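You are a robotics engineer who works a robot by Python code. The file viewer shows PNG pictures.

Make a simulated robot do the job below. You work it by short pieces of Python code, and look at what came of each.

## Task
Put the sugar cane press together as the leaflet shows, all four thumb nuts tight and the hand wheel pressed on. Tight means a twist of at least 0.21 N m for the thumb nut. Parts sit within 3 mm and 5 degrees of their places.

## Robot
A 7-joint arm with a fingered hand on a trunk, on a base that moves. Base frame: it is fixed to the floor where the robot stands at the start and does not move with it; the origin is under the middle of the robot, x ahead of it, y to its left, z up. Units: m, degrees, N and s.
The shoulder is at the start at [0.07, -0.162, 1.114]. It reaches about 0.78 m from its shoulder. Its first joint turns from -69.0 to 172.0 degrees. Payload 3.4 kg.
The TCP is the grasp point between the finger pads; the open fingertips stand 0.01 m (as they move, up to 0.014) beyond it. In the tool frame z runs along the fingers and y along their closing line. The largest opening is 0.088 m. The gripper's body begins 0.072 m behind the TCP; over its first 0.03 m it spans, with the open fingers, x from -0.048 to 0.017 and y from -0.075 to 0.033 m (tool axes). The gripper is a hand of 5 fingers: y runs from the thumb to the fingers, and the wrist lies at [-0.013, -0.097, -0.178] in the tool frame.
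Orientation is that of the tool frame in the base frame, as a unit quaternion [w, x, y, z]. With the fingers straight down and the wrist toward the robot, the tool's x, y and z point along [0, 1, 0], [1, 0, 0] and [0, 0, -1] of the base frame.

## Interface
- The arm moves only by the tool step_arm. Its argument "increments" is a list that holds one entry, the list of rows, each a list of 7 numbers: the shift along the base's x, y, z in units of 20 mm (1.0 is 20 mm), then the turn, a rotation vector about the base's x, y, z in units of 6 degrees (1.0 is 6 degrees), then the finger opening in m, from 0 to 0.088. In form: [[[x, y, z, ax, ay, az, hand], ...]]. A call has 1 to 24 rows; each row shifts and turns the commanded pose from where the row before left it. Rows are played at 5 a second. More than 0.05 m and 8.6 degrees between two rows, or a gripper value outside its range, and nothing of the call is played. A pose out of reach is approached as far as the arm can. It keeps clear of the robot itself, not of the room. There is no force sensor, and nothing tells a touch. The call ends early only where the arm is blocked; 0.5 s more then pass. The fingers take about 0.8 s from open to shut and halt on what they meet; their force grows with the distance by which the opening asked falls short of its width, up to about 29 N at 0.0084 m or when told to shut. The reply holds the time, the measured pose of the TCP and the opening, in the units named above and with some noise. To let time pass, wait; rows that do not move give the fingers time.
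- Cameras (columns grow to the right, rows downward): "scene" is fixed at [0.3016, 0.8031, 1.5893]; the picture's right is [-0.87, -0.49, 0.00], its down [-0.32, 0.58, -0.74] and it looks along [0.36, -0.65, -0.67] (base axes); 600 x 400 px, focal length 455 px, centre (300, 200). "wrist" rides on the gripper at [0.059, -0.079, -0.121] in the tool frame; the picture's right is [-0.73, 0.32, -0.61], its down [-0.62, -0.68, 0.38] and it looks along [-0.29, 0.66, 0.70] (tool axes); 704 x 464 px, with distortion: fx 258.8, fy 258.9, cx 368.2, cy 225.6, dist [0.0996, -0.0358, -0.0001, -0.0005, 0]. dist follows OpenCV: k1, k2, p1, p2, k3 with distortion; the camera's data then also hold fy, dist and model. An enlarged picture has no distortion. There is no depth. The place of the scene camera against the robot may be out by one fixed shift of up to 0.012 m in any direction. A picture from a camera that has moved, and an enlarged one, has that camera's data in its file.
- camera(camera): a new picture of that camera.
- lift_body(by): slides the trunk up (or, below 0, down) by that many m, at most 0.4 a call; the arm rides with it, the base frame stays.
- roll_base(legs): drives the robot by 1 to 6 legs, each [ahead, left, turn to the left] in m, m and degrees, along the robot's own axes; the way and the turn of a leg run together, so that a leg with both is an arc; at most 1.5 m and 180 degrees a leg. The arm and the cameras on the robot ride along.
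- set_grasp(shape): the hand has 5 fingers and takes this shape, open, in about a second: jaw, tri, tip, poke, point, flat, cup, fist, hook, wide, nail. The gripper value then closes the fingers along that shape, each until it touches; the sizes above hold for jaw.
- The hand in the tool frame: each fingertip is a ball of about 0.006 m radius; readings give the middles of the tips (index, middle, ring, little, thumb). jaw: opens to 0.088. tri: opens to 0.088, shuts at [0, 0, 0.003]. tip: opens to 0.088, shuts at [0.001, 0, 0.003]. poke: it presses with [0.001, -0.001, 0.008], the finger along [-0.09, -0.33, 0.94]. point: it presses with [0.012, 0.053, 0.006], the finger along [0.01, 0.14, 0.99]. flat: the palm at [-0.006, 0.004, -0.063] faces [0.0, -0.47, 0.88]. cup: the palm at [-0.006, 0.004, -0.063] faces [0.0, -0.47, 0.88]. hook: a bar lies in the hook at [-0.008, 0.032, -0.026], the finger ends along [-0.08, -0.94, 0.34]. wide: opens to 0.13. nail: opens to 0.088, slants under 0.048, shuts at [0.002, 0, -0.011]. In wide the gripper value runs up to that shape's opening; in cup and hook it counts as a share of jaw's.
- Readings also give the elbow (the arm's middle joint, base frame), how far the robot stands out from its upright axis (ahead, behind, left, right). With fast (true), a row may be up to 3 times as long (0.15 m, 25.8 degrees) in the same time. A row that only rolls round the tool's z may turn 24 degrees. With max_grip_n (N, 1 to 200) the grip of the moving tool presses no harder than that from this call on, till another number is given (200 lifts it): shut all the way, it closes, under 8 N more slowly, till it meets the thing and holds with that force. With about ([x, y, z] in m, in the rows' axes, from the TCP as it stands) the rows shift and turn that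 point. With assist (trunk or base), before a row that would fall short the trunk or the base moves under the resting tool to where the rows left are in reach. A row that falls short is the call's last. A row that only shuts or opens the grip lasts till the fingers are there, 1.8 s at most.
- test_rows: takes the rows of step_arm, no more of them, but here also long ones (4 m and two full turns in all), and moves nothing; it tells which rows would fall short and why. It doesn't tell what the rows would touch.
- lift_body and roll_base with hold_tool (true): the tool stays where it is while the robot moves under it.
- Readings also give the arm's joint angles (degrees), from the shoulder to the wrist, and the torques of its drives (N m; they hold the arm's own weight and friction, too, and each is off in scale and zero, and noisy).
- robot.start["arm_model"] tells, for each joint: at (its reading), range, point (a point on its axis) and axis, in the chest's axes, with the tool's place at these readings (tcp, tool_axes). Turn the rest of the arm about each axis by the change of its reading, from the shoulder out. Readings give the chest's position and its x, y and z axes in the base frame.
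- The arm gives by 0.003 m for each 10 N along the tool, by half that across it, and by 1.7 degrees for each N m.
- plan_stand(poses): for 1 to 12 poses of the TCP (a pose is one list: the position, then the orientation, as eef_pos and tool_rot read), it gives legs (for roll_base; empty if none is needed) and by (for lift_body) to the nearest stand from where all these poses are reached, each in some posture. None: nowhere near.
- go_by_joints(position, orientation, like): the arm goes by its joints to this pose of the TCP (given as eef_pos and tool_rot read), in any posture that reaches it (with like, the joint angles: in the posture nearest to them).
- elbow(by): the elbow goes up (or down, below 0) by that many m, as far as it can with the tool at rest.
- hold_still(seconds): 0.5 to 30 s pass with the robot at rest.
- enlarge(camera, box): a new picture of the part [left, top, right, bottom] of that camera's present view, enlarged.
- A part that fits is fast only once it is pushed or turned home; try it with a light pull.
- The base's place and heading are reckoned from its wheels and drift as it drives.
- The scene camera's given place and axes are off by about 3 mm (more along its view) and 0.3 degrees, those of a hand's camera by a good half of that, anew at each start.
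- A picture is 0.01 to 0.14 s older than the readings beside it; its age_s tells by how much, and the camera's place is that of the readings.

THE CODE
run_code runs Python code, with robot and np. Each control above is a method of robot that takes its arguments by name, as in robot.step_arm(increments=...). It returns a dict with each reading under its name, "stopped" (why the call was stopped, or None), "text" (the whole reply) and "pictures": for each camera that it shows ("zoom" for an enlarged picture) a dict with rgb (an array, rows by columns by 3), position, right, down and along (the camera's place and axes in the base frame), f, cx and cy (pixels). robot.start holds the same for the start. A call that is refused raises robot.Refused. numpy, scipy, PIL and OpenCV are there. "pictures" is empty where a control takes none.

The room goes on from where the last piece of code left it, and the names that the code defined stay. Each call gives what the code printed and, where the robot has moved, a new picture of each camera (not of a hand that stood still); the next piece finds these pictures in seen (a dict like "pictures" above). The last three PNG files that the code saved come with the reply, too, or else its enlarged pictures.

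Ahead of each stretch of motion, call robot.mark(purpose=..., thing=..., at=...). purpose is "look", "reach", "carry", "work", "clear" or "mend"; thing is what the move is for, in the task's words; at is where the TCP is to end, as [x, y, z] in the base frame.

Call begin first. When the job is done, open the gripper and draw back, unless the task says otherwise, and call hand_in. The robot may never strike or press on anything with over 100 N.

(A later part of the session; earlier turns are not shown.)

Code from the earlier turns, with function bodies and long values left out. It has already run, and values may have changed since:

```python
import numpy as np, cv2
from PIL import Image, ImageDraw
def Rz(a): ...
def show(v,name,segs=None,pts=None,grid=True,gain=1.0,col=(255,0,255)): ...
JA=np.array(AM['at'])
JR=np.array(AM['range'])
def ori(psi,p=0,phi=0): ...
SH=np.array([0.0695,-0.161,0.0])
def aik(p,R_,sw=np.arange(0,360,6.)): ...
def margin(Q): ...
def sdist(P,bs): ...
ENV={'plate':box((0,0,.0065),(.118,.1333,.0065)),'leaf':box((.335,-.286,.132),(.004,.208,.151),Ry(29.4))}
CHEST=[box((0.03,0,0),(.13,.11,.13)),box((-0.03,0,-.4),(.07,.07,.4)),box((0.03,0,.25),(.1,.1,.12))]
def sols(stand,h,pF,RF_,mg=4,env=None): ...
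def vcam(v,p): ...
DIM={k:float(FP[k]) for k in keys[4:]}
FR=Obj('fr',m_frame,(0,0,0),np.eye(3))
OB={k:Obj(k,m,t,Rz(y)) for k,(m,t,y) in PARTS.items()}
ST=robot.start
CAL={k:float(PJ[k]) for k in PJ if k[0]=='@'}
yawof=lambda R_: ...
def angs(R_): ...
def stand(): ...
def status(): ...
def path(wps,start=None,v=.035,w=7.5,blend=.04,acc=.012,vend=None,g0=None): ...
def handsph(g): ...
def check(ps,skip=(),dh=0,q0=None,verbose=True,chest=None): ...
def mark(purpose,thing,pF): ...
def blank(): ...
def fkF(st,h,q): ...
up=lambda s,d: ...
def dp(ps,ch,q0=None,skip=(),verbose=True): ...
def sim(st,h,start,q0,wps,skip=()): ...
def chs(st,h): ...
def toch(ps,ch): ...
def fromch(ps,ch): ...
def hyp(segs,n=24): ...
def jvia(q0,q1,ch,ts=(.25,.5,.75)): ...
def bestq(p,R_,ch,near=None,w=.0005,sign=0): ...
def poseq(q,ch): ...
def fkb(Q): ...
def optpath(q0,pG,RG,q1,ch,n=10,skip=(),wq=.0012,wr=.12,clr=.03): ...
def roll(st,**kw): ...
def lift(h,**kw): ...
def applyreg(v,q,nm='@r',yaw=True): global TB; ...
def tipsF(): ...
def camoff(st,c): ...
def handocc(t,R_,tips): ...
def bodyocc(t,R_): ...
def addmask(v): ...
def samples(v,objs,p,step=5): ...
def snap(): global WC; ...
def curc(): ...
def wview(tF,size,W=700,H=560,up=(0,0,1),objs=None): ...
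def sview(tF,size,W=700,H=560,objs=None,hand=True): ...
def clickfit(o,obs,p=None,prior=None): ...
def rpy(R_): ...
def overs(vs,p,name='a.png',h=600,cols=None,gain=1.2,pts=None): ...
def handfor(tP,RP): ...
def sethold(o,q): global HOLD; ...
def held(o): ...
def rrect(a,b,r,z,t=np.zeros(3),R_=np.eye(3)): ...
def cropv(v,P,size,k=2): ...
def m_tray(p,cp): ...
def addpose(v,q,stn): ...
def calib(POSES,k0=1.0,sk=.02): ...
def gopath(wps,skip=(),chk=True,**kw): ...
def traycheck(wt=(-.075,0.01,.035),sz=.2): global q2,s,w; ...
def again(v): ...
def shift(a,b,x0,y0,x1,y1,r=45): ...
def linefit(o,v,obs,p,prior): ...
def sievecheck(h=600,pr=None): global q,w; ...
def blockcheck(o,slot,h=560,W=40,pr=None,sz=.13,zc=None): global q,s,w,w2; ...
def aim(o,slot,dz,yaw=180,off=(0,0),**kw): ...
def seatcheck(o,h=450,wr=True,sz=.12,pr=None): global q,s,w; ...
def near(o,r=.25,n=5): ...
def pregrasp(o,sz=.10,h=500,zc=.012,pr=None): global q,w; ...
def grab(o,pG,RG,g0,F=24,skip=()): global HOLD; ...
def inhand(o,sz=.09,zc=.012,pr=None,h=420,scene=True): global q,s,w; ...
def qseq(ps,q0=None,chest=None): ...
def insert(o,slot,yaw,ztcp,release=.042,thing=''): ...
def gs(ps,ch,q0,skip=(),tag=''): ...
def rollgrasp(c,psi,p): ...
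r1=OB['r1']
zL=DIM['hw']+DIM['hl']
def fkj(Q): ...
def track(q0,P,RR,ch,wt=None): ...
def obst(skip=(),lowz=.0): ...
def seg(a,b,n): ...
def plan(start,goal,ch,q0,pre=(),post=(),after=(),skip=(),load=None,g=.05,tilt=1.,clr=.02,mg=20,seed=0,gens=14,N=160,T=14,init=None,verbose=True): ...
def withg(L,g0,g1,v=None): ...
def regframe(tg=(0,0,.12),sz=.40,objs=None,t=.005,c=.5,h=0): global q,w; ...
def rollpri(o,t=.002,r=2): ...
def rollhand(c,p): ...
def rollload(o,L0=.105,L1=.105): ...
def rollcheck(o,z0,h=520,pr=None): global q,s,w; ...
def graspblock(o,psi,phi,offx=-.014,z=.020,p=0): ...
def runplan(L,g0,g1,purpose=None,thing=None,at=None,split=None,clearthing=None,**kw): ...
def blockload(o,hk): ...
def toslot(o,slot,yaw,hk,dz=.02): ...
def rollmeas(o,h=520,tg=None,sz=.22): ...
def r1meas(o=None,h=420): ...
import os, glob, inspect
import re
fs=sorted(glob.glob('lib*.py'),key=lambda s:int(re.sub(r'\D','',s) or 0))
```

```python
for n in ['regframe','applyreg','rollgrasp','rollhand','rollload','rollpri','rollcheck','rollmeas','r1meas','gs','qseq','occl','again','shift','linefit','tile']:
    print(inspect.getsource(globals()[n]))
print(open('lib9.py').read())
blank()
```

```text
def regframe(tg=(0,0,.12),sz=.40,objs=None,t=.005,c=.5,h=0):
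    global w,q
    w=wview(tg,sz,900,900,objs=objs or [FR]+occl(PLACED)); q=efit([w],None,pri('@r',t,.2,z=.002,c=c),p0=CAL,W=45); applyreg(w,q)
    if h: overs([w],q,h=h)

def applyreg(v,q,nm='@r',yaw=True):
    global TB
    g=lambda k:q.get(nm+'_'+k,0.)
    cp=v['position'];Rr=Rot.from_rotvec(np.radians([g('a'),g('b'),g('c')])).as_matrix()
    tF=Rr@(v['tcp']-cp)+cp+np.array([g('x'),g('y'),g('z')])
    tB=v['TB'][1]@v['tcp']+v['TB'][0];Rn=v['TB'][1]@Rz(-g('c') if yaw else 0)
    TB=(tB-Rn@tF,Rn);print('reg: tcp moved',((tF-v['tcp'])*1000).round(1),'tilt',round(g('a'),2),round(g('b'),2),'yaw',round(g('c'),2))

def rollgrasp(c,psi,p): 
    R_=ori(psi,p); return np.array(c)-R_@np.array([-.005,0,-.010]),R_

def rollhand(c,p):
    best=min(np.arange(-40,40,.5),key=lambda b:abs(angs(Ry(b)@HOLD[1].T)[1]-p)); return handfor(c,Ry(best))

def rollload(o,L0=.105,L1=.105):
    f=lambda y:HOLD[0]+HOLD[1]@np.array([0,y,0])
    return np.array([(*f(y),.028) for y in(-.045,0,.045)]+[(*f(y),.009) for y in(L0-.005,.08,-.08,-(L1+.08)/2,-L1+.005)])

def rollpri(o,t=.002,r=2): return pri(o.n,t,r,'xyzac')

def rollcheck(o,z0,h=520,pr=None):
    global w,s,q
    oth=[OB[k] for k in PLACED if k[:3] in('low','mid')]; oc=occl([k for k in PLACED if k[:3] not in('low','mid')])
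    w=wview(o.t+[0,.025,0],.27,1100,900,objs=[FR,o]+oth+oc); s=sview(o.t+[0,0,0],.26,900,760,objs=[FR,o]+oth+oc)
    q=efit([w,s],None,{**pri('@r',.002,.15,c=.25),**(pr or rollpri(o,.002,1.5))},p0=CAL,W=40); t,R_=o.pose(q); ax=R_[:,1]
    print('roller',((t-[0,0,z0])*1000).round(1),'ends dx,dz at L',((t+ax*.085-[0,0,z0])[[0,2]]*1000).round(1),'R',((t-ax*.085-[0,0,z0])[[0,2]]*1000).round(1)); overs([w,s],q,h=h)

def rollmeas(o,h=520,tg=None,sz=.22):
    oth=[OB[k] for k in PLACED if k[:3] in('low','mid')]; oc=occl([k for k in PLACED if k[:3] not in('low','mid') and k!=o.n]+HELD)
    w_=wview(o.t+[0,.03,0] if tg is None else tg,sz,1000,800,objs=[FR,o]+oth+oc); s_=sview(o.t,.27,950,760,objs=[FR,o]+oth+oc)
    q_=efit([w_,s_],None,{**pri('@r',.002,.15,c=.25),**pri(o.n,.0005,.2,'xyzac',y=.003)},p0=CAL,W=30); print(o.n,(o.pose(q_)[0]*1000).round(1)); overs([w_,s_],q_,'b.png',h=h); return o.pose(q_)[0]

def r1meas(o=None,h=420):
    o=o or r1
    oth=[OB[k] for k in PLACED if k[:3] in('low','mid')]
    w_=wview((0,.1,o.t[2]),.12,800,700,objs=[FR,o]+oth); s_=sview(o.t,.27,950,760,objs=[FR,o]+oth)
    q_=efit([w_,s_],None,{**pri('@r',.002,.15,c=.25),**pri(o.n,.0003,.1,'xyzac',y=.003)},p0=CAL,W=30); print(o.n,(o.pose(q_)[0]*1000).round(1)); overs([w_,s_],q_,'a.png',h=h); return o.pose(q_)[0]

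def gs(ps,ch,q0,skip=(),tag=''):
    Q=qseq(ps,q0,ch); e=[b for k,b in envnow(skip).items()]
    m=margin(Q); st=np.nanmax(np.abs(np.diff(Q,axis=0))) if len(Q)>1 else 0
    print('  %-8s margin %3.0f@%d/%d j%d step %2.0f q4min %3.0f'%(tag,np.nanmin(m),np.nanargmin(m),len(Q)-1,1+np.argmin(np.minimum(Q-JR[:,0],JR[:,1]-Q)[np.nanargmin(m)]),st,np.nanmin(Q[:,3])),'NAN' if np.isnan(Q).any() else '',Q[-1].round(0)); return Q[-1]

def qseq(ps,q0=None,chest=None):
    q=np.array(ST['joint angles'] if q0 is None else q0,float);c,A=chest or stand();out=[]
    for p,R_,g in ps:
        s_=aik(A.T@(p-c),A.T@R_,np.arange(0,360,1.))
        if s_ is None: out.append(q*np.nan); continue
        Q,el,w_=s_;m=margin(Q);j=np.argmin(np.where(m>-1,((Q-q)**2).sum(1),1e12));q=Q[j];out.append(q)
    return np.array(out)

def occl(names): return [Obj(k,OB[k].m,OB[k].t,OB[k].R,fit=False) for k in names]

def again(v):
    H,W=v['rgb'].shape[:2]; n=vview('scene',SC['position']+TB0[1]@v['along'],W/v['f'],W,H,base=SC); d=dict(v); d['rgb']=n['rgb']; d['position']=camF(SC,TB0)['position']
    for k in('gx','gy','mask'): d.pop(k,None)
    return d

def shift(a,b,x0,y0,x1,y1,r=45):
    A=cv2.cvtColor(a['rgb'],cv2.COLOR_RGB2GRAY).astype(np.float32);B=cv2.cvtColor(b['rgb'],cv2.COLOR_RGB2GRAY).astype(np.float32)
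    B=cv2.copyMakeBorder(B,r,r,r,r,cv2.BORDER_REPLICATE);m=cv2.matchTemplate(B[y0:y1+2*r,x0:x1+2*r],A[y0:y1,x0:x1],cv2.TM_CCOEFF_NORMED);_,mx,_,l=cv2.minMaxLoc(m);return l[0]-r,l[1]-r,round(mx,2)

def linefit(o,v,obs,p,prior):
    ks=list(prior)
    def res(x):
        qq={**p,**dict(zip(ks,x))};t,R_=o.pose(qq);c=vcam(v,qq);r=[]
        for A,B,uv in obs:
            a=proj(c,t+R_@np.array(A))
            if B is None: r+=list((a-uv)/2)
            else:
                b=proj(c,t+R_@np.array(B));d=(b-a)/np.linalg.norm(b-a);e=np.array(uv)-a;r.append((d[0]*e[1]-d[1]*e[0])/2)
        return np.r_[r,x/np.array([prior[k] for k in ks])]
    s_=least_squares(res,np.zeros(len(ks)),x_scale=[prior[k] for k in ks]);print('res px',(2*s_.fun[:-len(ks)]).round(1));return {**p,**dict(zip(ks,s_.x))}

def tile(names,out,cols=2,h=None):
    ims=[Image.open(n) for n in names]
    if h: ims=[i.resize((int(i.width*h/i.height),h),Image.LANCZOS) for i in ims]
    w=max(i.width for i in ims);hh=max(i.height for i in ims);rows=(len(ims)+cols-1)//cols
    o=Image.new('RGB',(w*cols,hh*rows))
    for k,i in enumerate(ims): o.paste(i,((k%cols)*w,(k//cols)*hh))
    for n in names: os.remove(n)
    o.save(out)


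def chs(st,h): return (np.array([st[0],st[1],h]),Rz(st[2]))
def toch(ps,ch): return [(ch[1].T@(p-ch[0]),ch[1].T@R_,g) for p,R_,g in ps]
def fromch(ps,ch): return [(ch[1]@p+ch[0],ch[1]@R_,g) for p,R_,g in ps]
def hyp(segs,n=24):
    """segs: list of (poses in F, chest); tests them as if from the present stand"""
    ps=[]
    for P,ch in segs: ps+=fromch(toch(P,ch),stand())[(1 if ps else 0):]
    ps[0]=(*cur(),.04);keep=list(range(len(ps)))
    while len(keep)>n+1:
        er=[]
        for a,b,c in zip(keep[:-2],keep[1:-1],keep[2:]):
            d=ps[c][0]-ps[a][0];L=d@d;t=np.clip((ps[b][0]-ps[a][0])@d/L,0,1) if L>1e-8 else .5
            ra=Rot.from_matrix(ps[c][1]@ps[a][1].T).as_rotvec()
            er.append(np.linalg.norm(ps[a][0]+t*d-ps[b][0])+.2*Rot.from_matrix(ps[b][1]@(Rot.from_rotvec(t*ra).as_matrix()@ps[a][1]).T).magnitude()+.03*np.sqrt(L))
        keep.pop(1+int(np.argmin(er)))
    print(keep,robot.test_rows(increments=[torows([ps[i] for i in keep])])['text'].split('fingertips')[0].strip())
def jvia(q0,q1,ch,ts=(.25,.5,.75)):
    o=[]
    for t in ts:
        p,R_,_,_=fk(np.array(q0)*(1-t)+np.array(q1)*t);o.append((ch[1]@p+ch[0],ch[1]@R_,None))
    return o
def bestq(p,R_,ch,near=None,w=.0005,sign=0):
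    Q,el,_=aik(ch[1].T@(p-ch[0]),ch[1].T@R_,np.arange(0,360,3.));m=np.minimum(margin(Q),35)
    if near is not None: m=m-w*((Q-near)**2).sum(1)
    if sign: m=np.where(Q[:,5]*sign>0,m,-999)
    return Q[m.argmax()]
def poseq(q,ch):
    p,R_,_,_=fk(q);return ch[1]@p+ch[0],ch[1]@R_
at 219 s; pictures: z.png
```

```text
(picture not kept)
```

View /workdir/runs/start0/leaf.png

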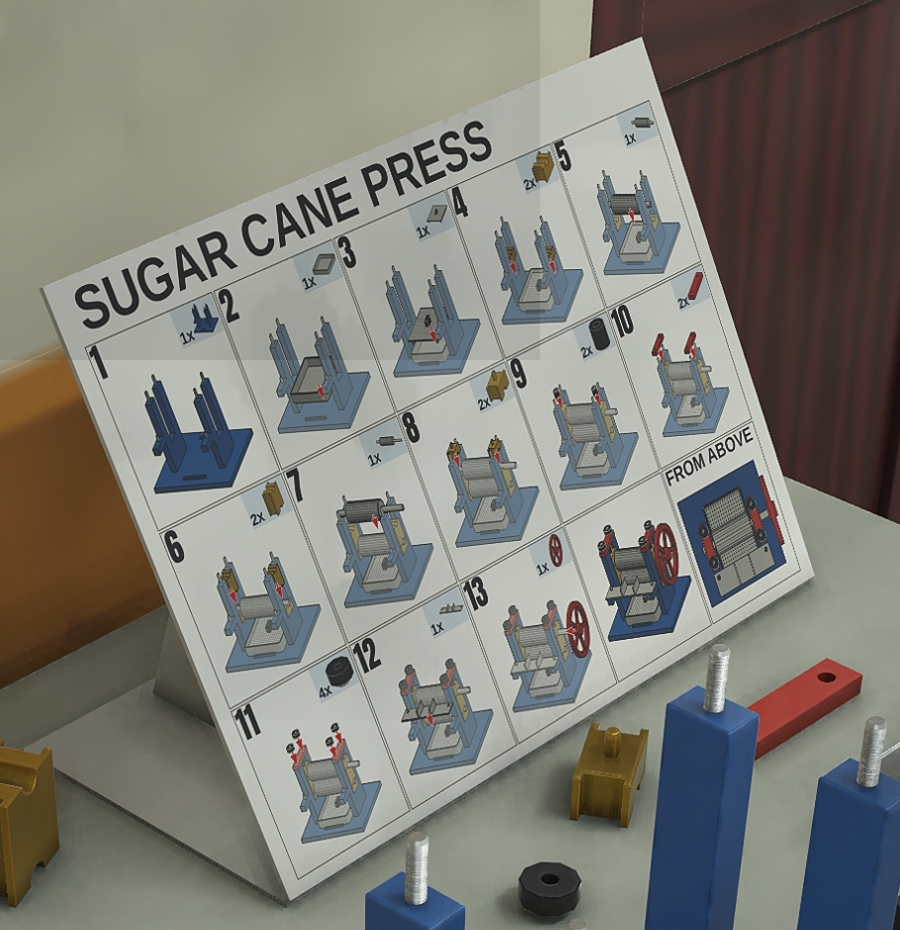

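```python
status(); snap(); print(curc()[0],angs(curc()[1]))
r1.t=np.array([0,.0008,zL])
im=robot.camera(camera='scene')['pictures']['scene']; Image.fromarray(im['rgb']).resize((1200,800),Image.LANCZOS).save('a.png')
print(JR); print(JA); print(SH); print(CHEST)
print({k:(np.round(v[0],3),np.round(v[1],3)) for k,v in ENV.items()})
print({k:round(v,4) for k,v in DIM.items()})
print(CAL)
```

```text
t 219.0 tcp [0.0006 0.1367 0.0931] ang [ 89.62 -24.68  -0.04] open 0.0398 q [30.4, 49.6, -62.0, 67.3, 76.1, -52.1, -66.2] elbow [-0.185  0.036  0.444] chest [-0.471  0.352  0.627] 15.1 stopped None
[-0.0002  0.1368  0.0921] [ 89.72 -24.78   0.03]
[[ -66.  170.]
 [ -23.  147.]
 [-147.  147.]
 [   2.  144.]
 [-164.  164.]
 [ -81.   81.]
 [-172.  172.]]
[145.39  10.32 -97.35 108.43 -73.9   80.78 -84.36]
[ 0.0695 -0.161   0.    ]
[(array([0.03, 0.  , 0.  ]), array([0.13, 0.11, 0.13]), array([[1., 0., 0.],
       [0., 1., 0.],
       [0., 0., 1.]])), (array([-0.03,  0.  , -0.4 ]), array([0.07, 0.07, 0.4 ]), array([[1., 0., 0.],
       [0., 1., 0.],
       [0., 0., 1.]])), (array([0.03, 0.  , 0.25]), array([0.1 , 0.1 , 0.12]), array([[1., 0., 0.],
       [0., 1., 0.],
       [0., 0., 1.]]))]
{'plate': (array([0.   , 0.   , 0.007]), array([0.119, 0.134, 0.007])), 'leaf': (array([ 0.337, -0.288,  0.133]), array([0.004, 0.209, 0.152])), 'wall1': (array([0.   , 0.085, 0.04 ]), array([0.051, 0.01 , 0.04 ])), 'arm1': (array([-0.079,  0.085,  0.108]), array([0.028, 0.01 , 0.008])), 'pin1': (array([-0.069,  0.085,  0.124]), array([0.004, 0.004, 0.009])), 'post11': (array([0.036, 0.085, 0.105]), array([0.015, 0.01 , 0.105])), 'stud11': (array([0.036, 0.085, 0.221]), array([0.004, 0.004, 0.016])), 'post-11': (array([-0.036,  0.085,  0.105]), array([0.015, 0.01 , 0.105])), 'stud-11': (array([-0.036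,  0.085,  0.221]), array([0.004, 0.004, 0.016])), 'wall-1': (array([ 0.   , -0.085,  0.04 ]), array([0.051, 0.01 , 0.04 ])), 'arm-1': (array([-0.079, -0.085,  0.108]), array([0.028, 0.01 , 0.008])), 'pin-1': (array([-0.069, -0.085,  0.124]), array([0.004, 0.004, 0.009])), 'post1-1': (array([ 0.036, -0.085,  0.105]), array([0.015, 0.01 , 0.105])), 'stud1-1': (array([ 0.036, -0.085,  0.221]), array([0.004, 0.004, 0.016])), 'post-1-1': (array([-0.036, -0.085,  0.105]), array([0.015, 0.01 , 0.105])), 'stud-1-1': (array([-0.036, -0.085,  0.221]), array([0.004, 0.004, 0.016])), 'wallback': (array([0.533, 0.   , 0.503]), array([0.02 , 1.006, 0.503]))}
{'a1': 0.1191, 'a2': 0.1188, 'b': 0.1342, 't': 0.0131, 'px': 0.0362, 'py': 0.0847, 'sx': 0.0153, 'sy': 0.0097, 'H': 0.2096, 'Hs': 0.2369, 'hw': 0.0794, 'ha': 0.1165, 'hb': 0.1005, 'ax': 0.1071, 'pinx': 0.07, 'hp': 0.1328, 'rx': 0.0897, 'ry': 0.0396, 'rz': 0.0191, 'rs': 0.0038, 'rp': 0.004, 'ta': np.float64(0.0842), 'tb': np.float64(0.0652), 'th': np.float64(0.0294), 'bl': 0.0259, 'bw': 0.0146, 'cl': 0.02, 'cw': 0.0105, 'br': 0.0083, 'hl': 0.0245, 'hm': 0.0573, 'ht': 0.0244, 'rpin': 0.0038, 'ch': 0.0114, 'ca': 0.0519, 'cb': 0.0119, 'cx_': 0.036, 'cr': 0.0048, 'sh': 0.0151, 'sa': 0.0788, 'sb': 0.0598, 'ka': 0.0145, 'kb': 0.0056, 'kh': 0.0173, 'rR': 0.0272, 'rL': 0.0668, 'rr': 0.0078, 'rE': 0.1047, 'rE2': 0.1488, 'gr': 0.0103, 'gh': 0.0214, 'gi': 0.0049, 'nr': 0.0148, 'nh': 0.0158, 'n0': 0.005, 'ni': 0.0042, 'ft': 0.0033, 'fa': 0.0254, 'fb': 0.0977, 'fy_': 0.026, 'fh': 0.0251, 'fhx': 0.0138, 'fhy': 0.0848, 'fr': 0.005, 'wo': 0.0797, 'wi': 0.0658, 'wz0': 0.0058, 'wz1': 0.0198, 'wr': 0.018, 'wh': 0.0229, 'ws': 0.0048, 'wt': 0.0029, 'tt': 0.0}
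{'@w_a': -0.035, '@w_b': 0.025, '@w_c': -0.09, '@s_x': 0.0030130030797424086, '@s_y': -0.0020225566632495642, '@s_z': -0.00032293918653191595, '@s_a': -0.009850637430288925, '@s_b': 0.1391768525667657, '@s_c': 0.005093796375891679, '@w_x': -0.0009, '@w_y': -0.0022, '@w_z': 0.0002}
at 219 s; pictures: a.png
```

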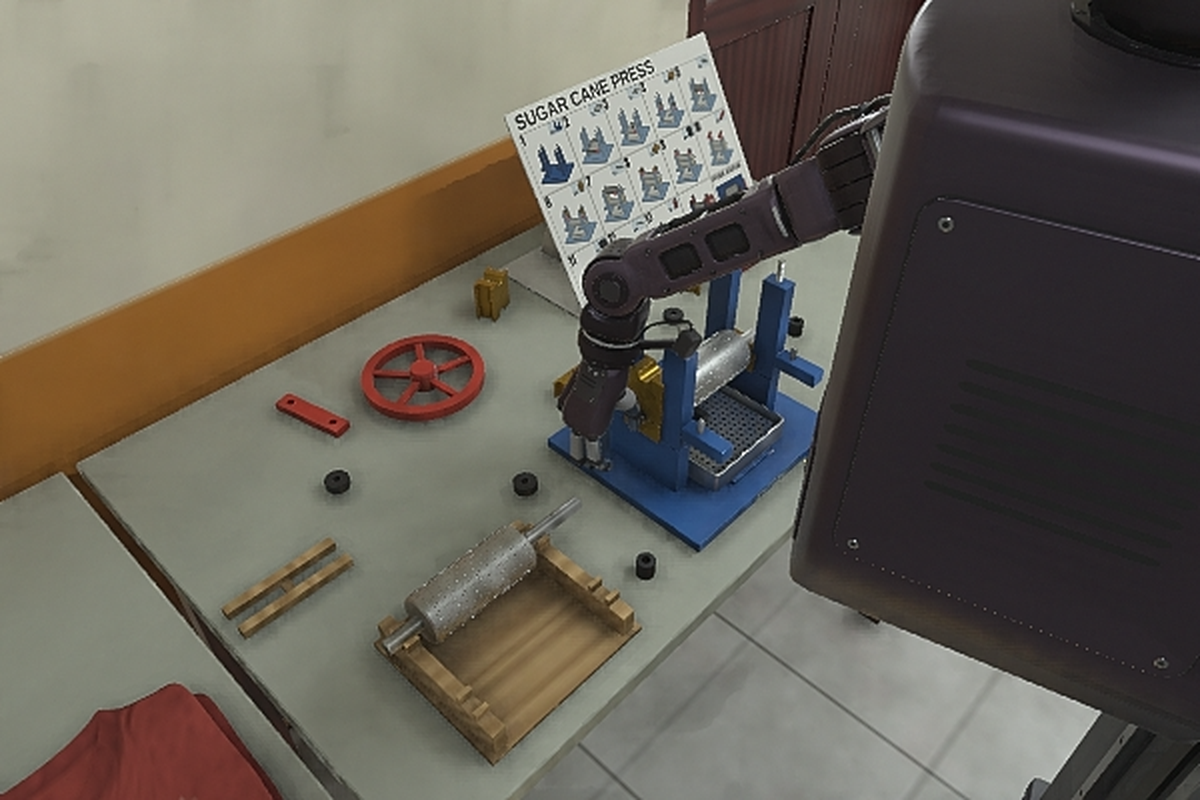

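```python
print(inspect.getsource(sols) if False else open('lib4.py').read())
ma=OB['midA']; print(ma.t,rpy(ma.R))
pG,RG=graspblock(ma,24.2,0,offx=-.006,z=.047); print(pG)
def evalstand(st,h,p,R_,skip=(),sign=-1):
    ch=chs(st,h); s_=aik(ch[1].T@(p-ch[0]),ch[1].T@R_,np.arange(0,360,3.))
    if s_ is None: return None
    Q,el,w_=s_; m=margin(Q); E_=obst(skip); t=np.linspace(0,1,8)[:,None,None]
    fa=(el[None]*(1-t)+w_*t)@ch[1].T+ch[0]; ua=(SH*(1-t)+el[None]*t)@ch[1].T+ch[0]
    c=np.minimum(sdist(fa[:7],E_).min(0)-.042,sdist(ua,E_).min(0)-.055)
    ok=(m>8)&((Q[:,5]*sign>0) if sign else True)
    if not ok.any(): return None
    sc=np.where(ok,np.minimum(m,25)/25*.03+np.minimum(c,.05),-9); j=sc.argmax(); return round(sc[j],3),round(m[j]),round(c[j],3),Q[j].round(0),(el[j]@ch[1].T+ch[0]).round(2),int(((m>15)&(c>.02)&ok).sum())
for st in [(-.335,.12,20),(-.335,.18,20),(-.335,.24,15),(-.35,.18,15),(-.35,.12,20),(-.335,.05,20),(-.33,.2,10),(-.33,.25,5),(-.33,.15,30)]:
    for h in(.3,.35,.4,.45):
        print(st,h,evalstand(st,h,pG,RG,['midA']))
blank()
```

```text
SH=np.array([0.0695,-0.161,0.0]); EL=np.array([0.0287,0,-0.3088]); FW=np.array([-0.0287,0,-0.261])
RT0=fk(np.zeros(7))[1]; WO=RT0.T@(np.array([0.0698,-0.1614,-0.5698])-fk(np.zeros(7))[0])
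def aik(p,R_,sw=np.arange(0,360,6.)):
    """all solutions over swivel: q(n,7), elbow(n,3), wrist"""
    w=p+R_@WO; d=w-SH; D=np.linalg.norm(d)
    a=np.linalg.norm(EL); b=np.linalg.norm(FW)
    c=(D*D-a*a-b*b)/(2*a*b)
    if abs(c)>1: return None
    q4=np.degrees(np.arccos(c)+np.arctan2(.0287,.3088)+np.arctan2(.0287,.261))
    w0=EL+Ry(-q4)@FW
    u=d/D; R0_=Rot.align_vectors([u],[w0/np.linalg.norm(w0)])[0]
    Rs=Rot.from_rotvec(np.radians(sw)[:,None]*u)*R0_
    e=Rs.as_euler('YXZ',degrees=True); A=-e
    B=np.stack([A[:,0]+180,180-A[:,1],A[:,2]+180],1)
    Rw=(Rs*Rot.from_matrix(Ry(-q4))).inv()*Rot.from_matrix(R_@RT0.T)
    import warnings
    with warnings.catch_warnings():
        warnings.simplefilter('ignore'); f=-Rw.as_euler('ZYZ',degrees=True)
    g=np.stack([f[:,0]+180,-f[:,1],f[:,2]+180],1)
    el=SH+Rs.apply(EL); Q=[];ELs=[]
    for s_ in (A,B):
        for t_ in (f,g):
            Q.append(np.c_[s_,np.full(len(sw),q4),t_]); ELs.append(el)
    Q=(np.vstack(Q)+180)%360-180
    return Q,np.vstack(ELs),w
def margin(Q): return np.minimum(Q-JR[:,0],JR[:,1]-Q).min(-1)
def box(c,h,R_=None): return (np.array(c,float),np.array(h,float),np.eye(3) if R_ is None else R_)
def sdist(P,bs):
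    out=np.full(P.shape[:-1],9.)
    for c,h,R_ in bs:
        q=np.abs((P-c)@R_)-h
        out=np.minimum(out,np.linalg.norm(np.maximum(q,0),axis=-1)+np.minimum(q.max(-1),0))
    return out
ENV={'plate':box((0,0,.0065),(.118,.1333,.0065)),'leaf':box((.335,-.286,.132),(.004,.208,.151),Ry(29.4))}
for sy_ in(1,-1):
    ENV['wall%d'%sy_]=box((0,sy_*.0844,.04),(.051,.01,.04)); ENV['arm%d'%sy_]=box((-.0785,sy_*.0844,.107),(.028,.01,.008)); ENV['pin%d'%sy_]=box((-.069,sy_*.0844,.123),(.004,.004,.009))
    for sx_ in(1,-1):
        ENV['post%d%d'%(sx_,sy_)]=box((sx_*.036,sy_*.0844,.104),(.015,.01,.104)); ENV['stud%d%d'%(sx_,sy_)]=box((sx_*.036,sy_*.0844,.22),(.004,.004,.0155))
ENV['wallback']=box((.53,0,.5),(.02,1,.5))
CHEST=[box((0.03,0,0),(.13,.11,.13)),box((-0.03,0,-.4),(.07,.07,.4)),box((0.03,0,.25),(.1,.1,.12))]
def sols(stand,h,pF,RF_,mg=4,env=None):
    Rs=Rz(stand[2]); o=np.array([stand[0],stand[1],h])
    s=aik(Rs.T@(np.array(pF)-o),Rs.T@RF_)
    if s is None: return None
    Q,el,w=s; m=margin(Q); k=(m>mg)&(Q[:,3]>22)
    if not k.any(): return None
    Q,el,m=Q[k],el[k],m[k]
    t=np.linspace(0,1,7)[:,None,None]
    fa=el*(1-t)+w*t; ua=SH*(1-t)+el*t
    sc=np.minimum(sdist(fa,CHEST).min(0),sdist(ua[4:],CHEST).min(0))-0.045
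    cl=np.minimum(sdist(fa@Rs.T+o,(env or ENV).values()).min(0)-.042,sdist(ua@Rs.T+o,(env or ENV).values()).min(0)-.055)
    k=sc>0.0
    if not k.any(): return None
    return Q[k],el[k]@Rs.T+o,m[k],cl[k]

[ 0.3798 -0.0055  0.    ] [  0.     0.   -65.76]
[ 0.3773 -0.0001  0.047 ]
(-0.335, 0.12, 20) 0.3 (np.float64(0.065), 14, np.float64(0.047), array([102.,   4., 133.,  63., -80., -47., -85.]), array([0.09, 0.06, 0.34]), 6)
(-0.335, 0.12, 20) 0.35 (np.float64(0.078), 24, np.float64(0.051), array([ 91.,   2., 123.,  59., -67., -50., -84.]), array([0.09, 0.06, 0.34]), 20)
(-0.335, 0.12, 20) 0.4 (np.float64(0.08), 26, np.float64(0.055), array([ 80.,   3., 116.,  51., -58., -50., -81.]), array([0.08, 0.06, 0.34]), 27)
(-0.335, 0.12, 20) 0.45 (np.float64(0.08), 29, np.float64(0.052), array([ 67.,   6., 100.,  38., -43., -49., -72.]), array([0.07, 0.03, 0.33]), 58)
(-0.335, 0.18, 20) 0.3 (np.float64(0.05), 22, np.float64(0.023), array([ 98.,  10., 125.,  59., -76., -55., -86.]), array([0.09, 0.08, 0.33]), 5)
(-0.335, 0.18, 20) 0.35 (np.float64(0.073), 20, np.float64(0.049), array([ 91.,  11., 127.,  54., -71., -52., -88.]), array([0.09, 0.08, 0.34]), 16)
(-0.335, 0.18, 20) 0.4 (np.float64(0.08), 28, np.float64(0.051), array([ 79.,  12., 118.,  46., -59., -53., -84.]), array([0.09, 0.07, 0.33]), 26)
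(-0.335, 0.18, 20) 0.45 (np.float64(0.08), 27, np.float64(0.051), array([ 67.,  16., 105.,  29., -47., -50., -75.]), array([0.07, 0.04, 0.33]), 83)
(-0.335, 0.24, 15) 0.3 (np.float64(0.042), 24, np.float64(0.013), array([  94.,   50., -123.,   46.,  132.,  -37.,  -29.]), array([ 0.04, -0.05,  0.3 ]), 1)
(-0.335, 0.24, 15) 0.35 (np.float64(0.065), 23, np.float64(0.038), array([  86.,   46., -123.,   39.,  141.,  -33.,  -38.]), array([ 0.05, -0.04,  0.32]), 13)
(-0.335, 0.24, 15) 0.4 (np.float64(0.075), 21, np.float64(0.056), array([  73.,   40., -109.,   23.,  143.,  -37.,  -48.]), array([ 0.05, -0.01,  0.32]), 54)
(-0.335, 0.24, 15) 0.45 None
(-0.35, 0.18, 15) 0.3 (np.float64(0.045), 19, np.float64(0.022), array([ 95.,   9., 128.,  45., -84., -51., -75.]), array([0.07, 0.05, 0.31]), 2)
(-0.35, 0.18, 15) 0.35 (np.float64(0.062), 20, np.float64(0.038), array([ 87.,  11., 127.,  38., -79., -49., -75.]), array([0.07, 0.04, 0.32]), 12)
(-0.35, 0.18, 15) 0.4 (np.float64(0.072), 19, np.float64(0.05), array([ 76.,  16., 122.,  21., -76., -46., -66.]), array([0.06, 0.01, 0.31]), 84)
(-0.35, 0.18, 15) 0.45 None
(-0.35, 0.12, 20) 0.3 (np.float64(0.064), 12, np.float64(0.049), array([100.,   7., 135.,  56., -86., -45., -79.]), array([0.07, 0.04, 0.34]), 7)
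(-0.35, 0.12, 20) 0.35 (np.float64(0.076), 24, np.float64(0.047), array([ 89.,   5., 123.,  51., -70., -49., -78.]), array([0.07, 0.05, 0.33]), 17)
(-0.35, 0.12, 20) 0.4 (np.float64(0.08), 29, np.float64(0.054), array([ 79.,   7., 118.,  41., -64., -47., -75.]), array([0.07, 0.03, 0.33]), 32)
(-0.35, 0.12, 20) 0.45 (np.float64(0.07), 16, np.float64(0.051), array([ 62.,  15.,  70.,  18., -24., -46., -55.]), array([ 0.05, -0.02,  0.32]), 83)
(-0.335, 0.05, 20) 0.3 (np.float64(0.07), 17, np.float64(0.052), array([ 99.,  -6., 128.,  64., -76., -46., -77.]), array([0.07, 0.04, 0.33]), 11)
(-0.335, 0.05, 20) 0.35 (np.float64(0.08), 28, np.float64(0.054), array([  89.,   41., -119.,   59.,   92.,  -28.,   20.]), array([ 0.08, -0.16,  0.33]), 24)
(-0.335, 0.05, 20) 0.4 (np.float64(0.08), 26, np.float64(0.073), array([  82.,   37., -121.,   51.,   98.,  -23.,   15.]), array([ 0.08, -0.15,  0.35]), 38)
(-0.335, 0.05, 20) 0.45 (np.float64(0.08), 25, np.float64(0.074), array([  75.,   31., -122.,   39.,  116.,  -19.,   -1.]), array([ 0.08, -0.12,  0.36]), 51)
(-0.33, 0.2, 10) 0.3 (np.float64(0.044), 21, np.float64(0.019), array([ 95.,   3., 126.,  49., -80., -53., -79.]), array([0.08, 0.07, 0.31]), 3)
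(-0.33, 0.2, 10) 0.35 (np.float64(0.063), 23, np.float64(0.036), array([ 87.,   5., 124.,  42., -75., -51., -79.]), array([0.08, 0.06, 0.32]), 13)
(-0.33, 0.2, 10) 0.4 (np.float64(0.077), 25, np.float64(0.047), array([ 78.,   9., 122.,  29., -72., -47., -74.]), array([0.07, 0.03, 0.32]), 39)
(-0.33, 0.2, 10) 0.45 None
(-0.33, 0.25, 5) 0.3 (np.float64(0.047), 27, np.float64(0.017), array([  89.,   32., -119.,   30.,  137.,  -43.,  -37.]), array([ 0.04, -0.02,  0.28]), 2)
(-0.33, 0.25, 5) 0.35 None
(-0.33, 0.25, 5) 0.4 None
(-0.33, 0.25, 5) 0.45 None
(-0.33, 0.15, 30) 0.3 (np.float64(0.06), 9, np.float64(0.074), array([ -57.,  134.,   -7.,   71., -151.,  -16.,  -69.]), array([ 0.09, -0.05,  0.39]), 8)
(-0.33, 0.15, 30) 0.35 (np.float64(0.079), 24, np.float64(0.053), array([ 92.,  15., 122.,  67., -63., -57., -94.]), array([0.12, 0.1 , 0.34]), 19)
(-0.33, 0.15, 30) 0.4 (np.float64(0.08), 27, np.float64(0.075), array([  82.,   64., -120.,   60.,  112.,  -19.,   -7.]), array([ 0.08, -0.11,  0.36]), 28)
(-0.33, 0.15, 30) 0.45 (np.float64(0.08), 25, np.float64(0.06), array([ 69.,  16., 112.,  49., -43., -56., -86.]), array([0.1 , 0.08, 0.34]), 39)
at 219 s; pictures: z.png
```

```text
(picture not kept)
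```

```python
q0=np.array(ST['joint angles']); pc,Rc=curc(); ch0=stand()
HOLDp=(RG.T@(ma.t-pG),RG.T@ma.R); print(HOLDp[0],angs(RG))
for M,hM in[((-.34,.08,20),.43),((-.34,.12,28),.43),((-.35,.05,22),.42)]:
    chM=chs(M,hM); chH=chs(M,.63)
    pre_=(pG+[0,0,.075],RG,0.)
    goal=fromch(toch([pre_],chM),ch0)[0]
    HOLD=HOLDp; pS,RS=handfor((0,-DIM['py'],DIM['H']+.02),Rz(0) if abs(angs(handfor((0,0,0),Rz(0))[1])[0]-90)<10 else Rz(180))
    up_=(pG+[0,0,.03+.2],RG)
    aft=[([pre_[:2],(pG,RG),(pG+[0,0,.03],RG)],chM),([up_,(np.array([.18,-.05,.32]),ori(55)),(pS+[0,0,.022],RS),(pS,RS),(np.r_[pS[:2],.184],RS)],chH)]
    A_=plan((pc,Rc),goal[:2],ch0,q0,pre=[(pc+[0,.016,0],Rc),(pc+[0,.03,.07],ori(90,-15))],after=aft,tilt=.6,g=.05)
    print(M,goal[0],angs(goal[1]),angs(RS))
blank()
```

```text
[-0.006  0.     0.047] [24.2 -0.   0. ]
plan cost 0.39 len 0.29 (direct 0.29) margin 16 (step 23/27 j4) hand 0.038 arm 0.023 tilt 6 yaw 1 q [ 60.  42. -57.  56.  62. -51.   5.] end [ 16.  81. -72. 110. 112. -19. -80.]
(-0.34, 0.08, 20) [0.2363 0.2109 0.3185] [19.27 -0.03  0.07] [89.96 -0.    0.  ]
plan cost 1.99 len 0.29 (direct 0.27) margin -12 (step 26/27 j5) hand 0.024 arm 0.052 tilt 24 yaw 1 q [ 64.  62. -75.  62.  80. -40.   6.] end [  74.   91. -144.  106.  176.  -16. -143.]
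(-0.34, 0.12, 28) [0.2008 0.0748 0.3184] [11.27 -0.04  0.06] [89.96 -0.    0.  ]
plan cost 0.40 len 0.30 (direct 0.30) margin 15 (step 23/27 j4) hand 0.040 arm 0.023 tilt 5 yaw -1 q [ 62.  41. -56.  54.  61. -52.   7.] end [ 16.  79. -71. 111. 100. -18. -66.]
(-0.35, 0.05, 22) [0.2445 0.2149 0.3285] [17.27 -0.03  0.06] [89.96 -0.    0.  ]
at 219 s; pictures: z.png
```

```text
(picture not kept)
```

```python
M,hM=(-.34,.08,20),.43
chM=chs(M,hM); chH=chs(M,.63); pre_=(pG+[0,0,.075],RG,0.); goal=fromch(toch([pre_],chM),ch0)[0]
aft=[([pre_[:2],(pG,RG),(pG+[0,0,.03],RG)],chM),([up_,(np.array([.18,-.05,.32]),ori(55)),(pS+[0,0,.022],RS),(pS,RS),(np.r_[pS[:2],.184],RS)],chH)]
A_=plan((pc,Rc),goal[:2],ch0,q0,pre=[(pc+[0,.016,0],Rc),(pc+[0,.03,.07],ori(90,-15))],after=aft,tilt=.6,g=.05)
ok=runplan(A_[0],.042,.05,'reach','right middle bearing block',pG,split=pc+[0,.03,.07],clearthing='lower roller',blend=.015)
if ok:
    r1.t=np.array([0,.0008,zL]); r1.t[1]=rollmeas(r1,h=420)[1]
    roll(M); status(); snap()
    regframe(tg=(.3,.0,.02),sz=.5,objs=[FR]+[OB[k] for k in('midA','wheel','topB','capL','nut2')],t=.012,c=1.,h=520)
```

```text
plan cost 0.39 len 0.29 (direct 0.29) margin 16 (step 23/27 j4) hand 0.038 arm 0.023 tilt 6 yaw 1 q [ 60.  42. -57.  56.  62. -51.   5.] end [ 16.  81. -72. 110. 112. -19. -80.]
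           margin  22@10/18 j6 step  8 q4min  54  [ 60.  42. -55.  56.  62. -51.   5.]
t 224.1 tcp [0.2363 0.2086 0.3198] ang [19.27  0.02  0.49] open 0.0491 q [60.0, 42.8, -56.7, 57.1, 62.7, -50.9, 5.3] elbow [-0.1    0.087  0.52 ] chest [-0.469  0.351  0.629] 15.1 stopped None
n 1863 inl 0.82 @r_x=0.00(2.00) @r_y=0.00(2.00) @r_z=0.00(2.00) @r_a=0.00(0.15) @r_b=0.00(0.15) @r_c=0.00(0.25) r1_x=0.29(0.29) r1_y=-1.96(0.42) r1_z=-0.12(0.40) r1_a=0.25(0.11) r1_c=0.29(0.10)
r1 [  0.3  -1.2 103.8]
t 226.8 tcp [0.3759 0.0054 0.3194] ang [24.31  0.1   0.24] open 0.0491 q [60.0, 42.8, -56.6, 57.0, 62.9, -50.9, 4.9] elbow [ 0.05  -0.145  0.521] chest [-0.34   0.085  0.628] 20.0 stopped None
n 908 inl 0.94 @r_x=3.10(1.19) @r_y=-2.30(0.94) @r_z=-0.42(0.55) @r_a=-0.12(0.13) @r_b=0.01(0.16) @r_c=-0.16(0.06)
reg: tcp moved [ 3.  -2.8 -0.4] tilt -0.12 0.01 yaw -0.16
at 227 s; pictures: scene, wrist, b.png, a.png
```

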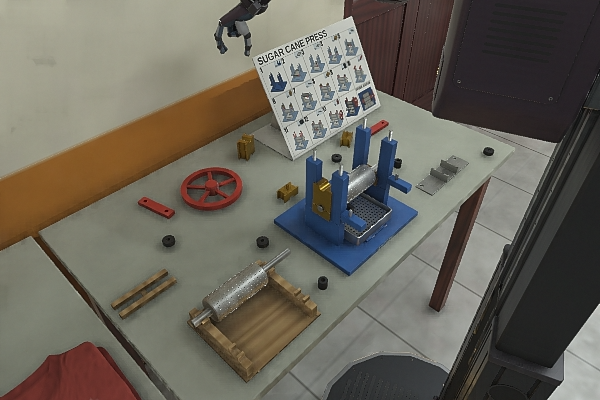

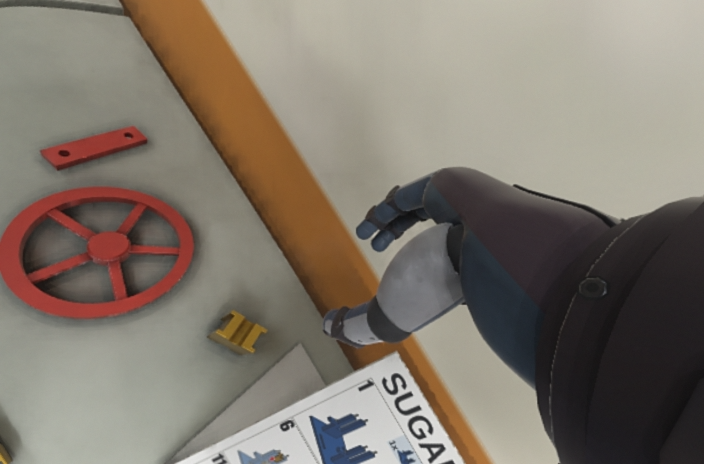

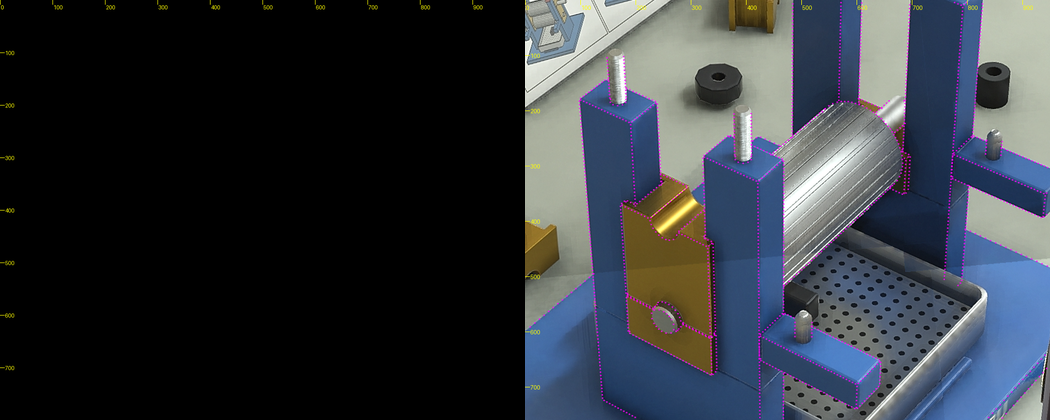

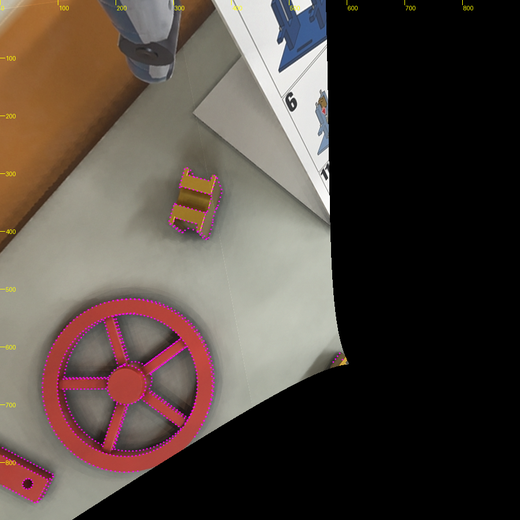

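```python
c,hh,RL=ENV['leaf']; E=[c+RL@np.array([-hh[0],hh[1],z]) for z in np.linspace(-hh[2],hh[2],12)]
v=wview((.35,-.05,.12),.35,700,600); show(vcam(v,CAL)|{'rgb':v['rgb']},'a.png',pts=E)
pc,Rc=curc(); ps=[(pc+[0,0,-z],Rc,.05) for z in np.linspace(0,.198,8)]
for p_,R_,g in ps:
    H=handsph(.05); X=H[:,:3]@R_.T+p_; d=sdist(X,[ENV['leaf']])-H[:,3]; print(round(p_[2],3),d.min().round(4),d.argmin())
ps=path([(pG+[0,0,.022],RG,.048),(pG,RG,.046)],start=(pc-[0,0,.198],Rc),v=.016); check(ps,['midA'],dh=-.198)
```

```text
0.32 0.083 39
0.292 0.0653 46
0.263 0.0552 46
0.235 0.0525 42
0.207 0.042 15
0.179 0.0383 12
0.15 0.0343 12
0.122 0.0304 9
rows 6 margin 29 bad [] {'fing': (0.038, 'table', 6), 'palm': (0.0292, 'leaf', 1), 'wrist': (0.0106, 'leaf', 6), 'arm': (0.0108, 'stud1-1', 6)} q [ 56.  37. -57.  44.  65. -41.  -3.]
at 227 s; pictures: a.png
```

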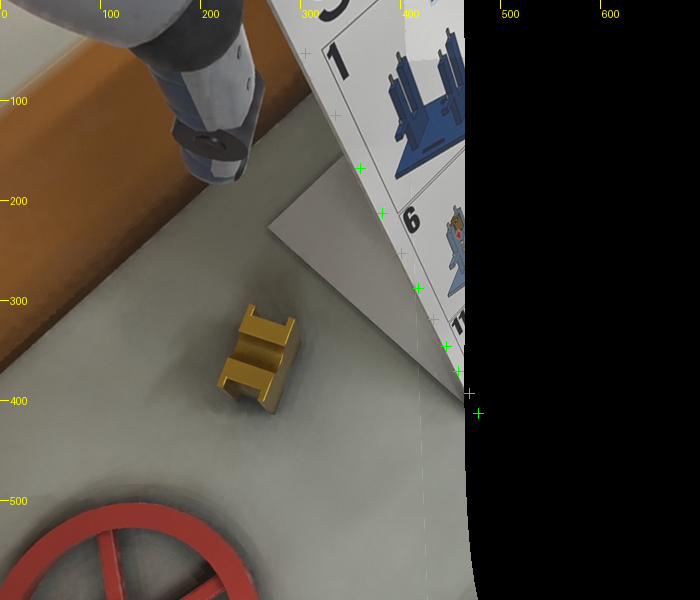

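```python
q0=np.array(ST['joint angles'])
for h in(.43,.445,.455,.465):
  for phi in(0,-4):
    pG,RG=graspblock(ma,24.2,phi,offx=-.006,z=.047); dh=h-stand()[0][2]
    ps=path([(pG+[0,0,.022],RG,.048),(pG,RG,.046)],start=(pc+[0,0,dh],Rc),v=.016); print(h,phi,end=' '); check(ps,['midA'],dh=dh)
    c,A=stand(); Q,PS,ER=track(q0,np.array([a[0] for a in ps])[None],np.array([a[1] for a in ps])[None],(c+[0,0,dh],A)); print('    ',Q[0,-1].round(0),PS[0,-1,3].round(3))
blank()
```

```text
0.43 0 rows 6 margin 29 bad [] {'fing': (0.038, 'table', 6), 'palm': (0.0291, 'leaf', 1), 'wrist': (0.0106, 'leaf', 6), 'arm': (0.011, 'stud1-1', 6)} q [ 56.  37. -57.  44.  66. -41.  -3.]
     [ 55.  36. -57.  44.  65. -41.  -3.] [ 0.05  -0.122  0.293]
0.43 -4 rows 6 margin 29 bad [] {'fing': (0.0386, 'table', 6), 'palm': (0.0305, 'leaf', 0), 'wrist': (0.0193, 'leaf', 6), 'arm': (0.0077, 'stud1-1', 6)} q [ 54.  37. -56.  47.  57. -42.   2.]
     [ 55.  37. -59.  47.  58. -41.   3.] [ 0.05  -0.124  0.293]
0.445 0 rows 7 margin 29 bad [] {'fing': (0.038, 'table', 7), 'palm': (0.0292, 'leaf', 2), 'wrist': (0.0106, 'leaf', 7), 'arm': (0.0171, 'stud1-1', 7)} q [ 55.  35. -58.  39.  68. -38.  -7.]
     [ 55.  34. -56.  39.  67. -39.  -7.] [ 0.051 -0.111  0.303]
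0.445 -4 rows 7 margin 29 bad [] {'fing': (0.0386, 'table', 7), 'palm': (0.0317, 'leaf', 2), 'wrist': (0.0193, 'leaf', 7), 'arm': (0.0134, 'stud1-1', 7)} q [ 54.  35. -56.  43.  58. -39.  -0.]
     [ 55.  35. -59.  43.  60. -39.   0.] [ 0.049 -0.115  0.302]
0.455 0 rows 7 margin 29 bad [] {'fing': (0.038, 'table', 7), 'palm': (0.0298, 'leaf', 2), 'wrist': (0.0106, 'leaf', 7), 'arm': (0.0226, 'stud1-1', 7)} q [ 56.  33. -59.  36.  70. -37. -10.]
     [ 55.  33. -56.  36.  68. -37. -10.] [ 0.051 -0.103  0.31 ]
0.455 -4 rows 7 margin 29 bad [] {'fing': (0.0386, 'table', 7), 'palm': (0.0324, 'leaf', 2), 'wrist': (0.0193, 'leaf', 7), 'arm': (0.0186, 'stud1-1', 7)} q [ 54.  33. -57.  40.  60. -37.  -3.]
     [ 55.  34. -59.  40.  61. -37.  -2.] [ 0.05  -0.108  0.309]
0.465 0 rows 8 margin 29 bad [] {'fing': (0.038, 'table', 8), 'palm': (0.0293, 'leaf', 3), 'wrist': (0.0106, 'leaf', 8), 'arm': (0.0274, 'stud1-1', 8)} q [ 55.  31. -56.  31.  71. -36. -14.]
     [ 55.  31. -55.  31.  70. -36. -14.] [ 0.052 -0.093  0.318]
0.465 -4 rows 8 margin 29 bad [] {'fing': (0.0386, 'table', 8), 'palm': (0.0327, 'leaf', 3), 'wrist': (0.0193, 'leaf', 8), 'arm': (0.0249, 'stud1-1', 8)} q [ 54.  32. -58.  36.  62. -35.  -5.]
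     [ 54.  32. -58.  36.  62. -35.  -5.] [ 0.05  -0.099  0.316]
at 227 s; pictures: z.png
```

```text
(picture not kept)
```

```python
lift(.465); snap(); status(); pregrasp(ma,.12,h=520,zc=.03)
pG,RG=graspblock(ma,yawof(ma.R)+90,-4,offx=-.006,z=.047); print(ma.t,rpy(ma.R),pG,curc()[0])
```

```text
t 229.4 tcp [0.3776 0.0015 0.1585] ang [24.15  0.1   0.24] open 0.0491 q [59.8, 42.8, -56.3, 56.9, 62.7, -50.9, 4.8] elbow [ 0.054 -0.145  0.36 ] chest [-0.338  0.086  0.467] 19.9 stopped None
n 524 inl 0.96 @r_x=-1.07(0.39) @r_y=-0.04(0.37) @r_z=0.51(0.33) @r_a=-0.01(0.08) @r_b=-0.03(0.08) @r_c=-0.01(0.12) midA_c=0.15(0.16)
reg: tcp moved [-1.  -0.1  0.6] tilt -0.01 -0.03 yaw -0.01
[ 0.3798 -0.0055  0.    ] [  0.     0.   -65.61] [ 0.3773 -0.0001  0.047 ] [0.3771 0.0013 0.1582]
at 229 s; pictures: scene, wrist, a.png
```

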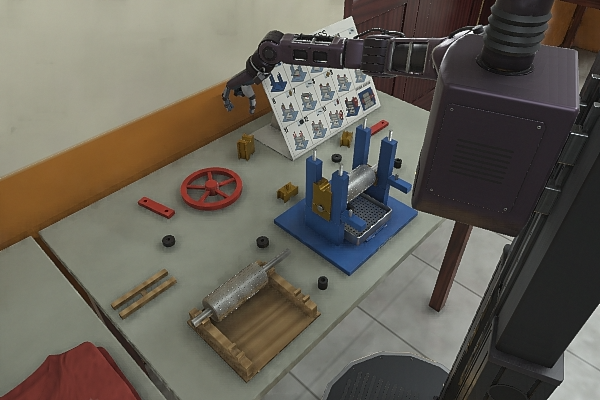

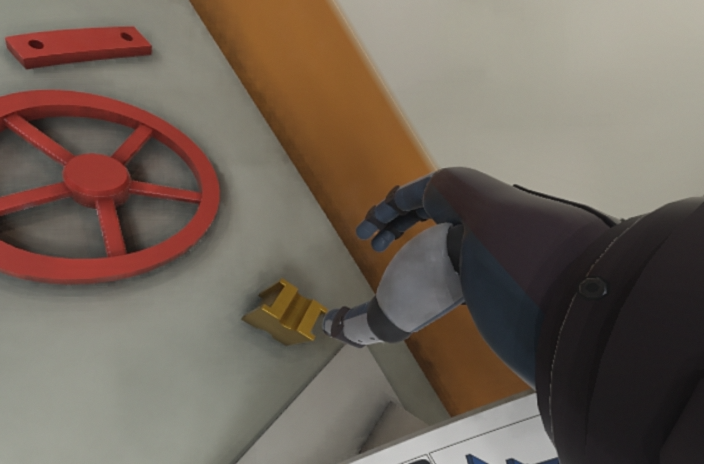

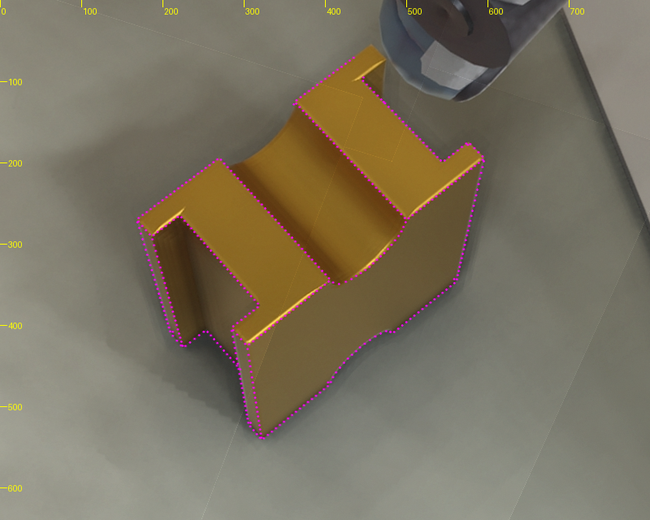

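```python
grab(ma,pG,RG,.046,F=24); status()
mark('carry','right middle bearing block',(0,-DIM['py'],.184))
pc,Rc=curc(); gopath([(pc+[0,0,.035],Rc,0.)],chk=False,v=.02,acc=.008); inhand(ma,sz=.11,zc=.03)
```

```text
rows 9 margin 30 bad [] {'fing': (0.0386, 'table', 9), 'palm': (0.0327, 'leaf', 4), 'wrist': (0.0191, 'leaf', 9), 'arm': (0.0286, 'stud1-1', 9)} q [ 55.  31. -59.  33.  65. -34.  -9.]
  miss cam [-2.3  0.9 -0. ] eef [-1.3  0.5 -0. ] deg [0.12 0.03 0.03]
open 0.0216 [[0.0056, 0.0173, 0.003], [-0.008, 0.0165, 0.0032], [-0.0202, -0.0061, -0.0496], [-0.0302, -0.0072, -0.0558], [-0.0003, -0.0172, 0.002]]
t 234.0 tcp [0.3759 0.0004 0.0467] ang [24.48 -0.03 -3.91] open 0.0216 q [53.9, 31.2, -56.1, 34.8, 62.3, -35.3, -7.4] elbow [ 0.046 -0.091  0.319] chest [-0.339  0.086  0.467] 19.9 stopped None
  miss cam [ 1.4 -0.1  0.3] eef [ 1.9 -0.4  0.2] deg [-0.07  0.11  0.01]
n 805 inl 0.89 midA_x=-2.39(0.77) midA_y=1.65(0.61) midA_z=-1.52(0.65) midA_a=2.39(0.12) midA_b=1.08(0.16) midA_c=-2.01(0.16) @r_x=0.07(0.80) @r_y=-0.55(0.64) @r_z=0.01(0.67) @r_a=-0.00(0.09) @r_b=-0.00(0.09) @r_c=-0.03(0.10)
reg: tcp moved [ 0.1 -0.6  0. ] tilt -0.0 -0.0 yaw -0.03
[ 0.3787 -0.0041  0.0338] [ -0.17   2.6  -67.62] hold [-0.0014  0.0004  0.0484]
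at 235 s; pictures: scene, wrist, a.png
```

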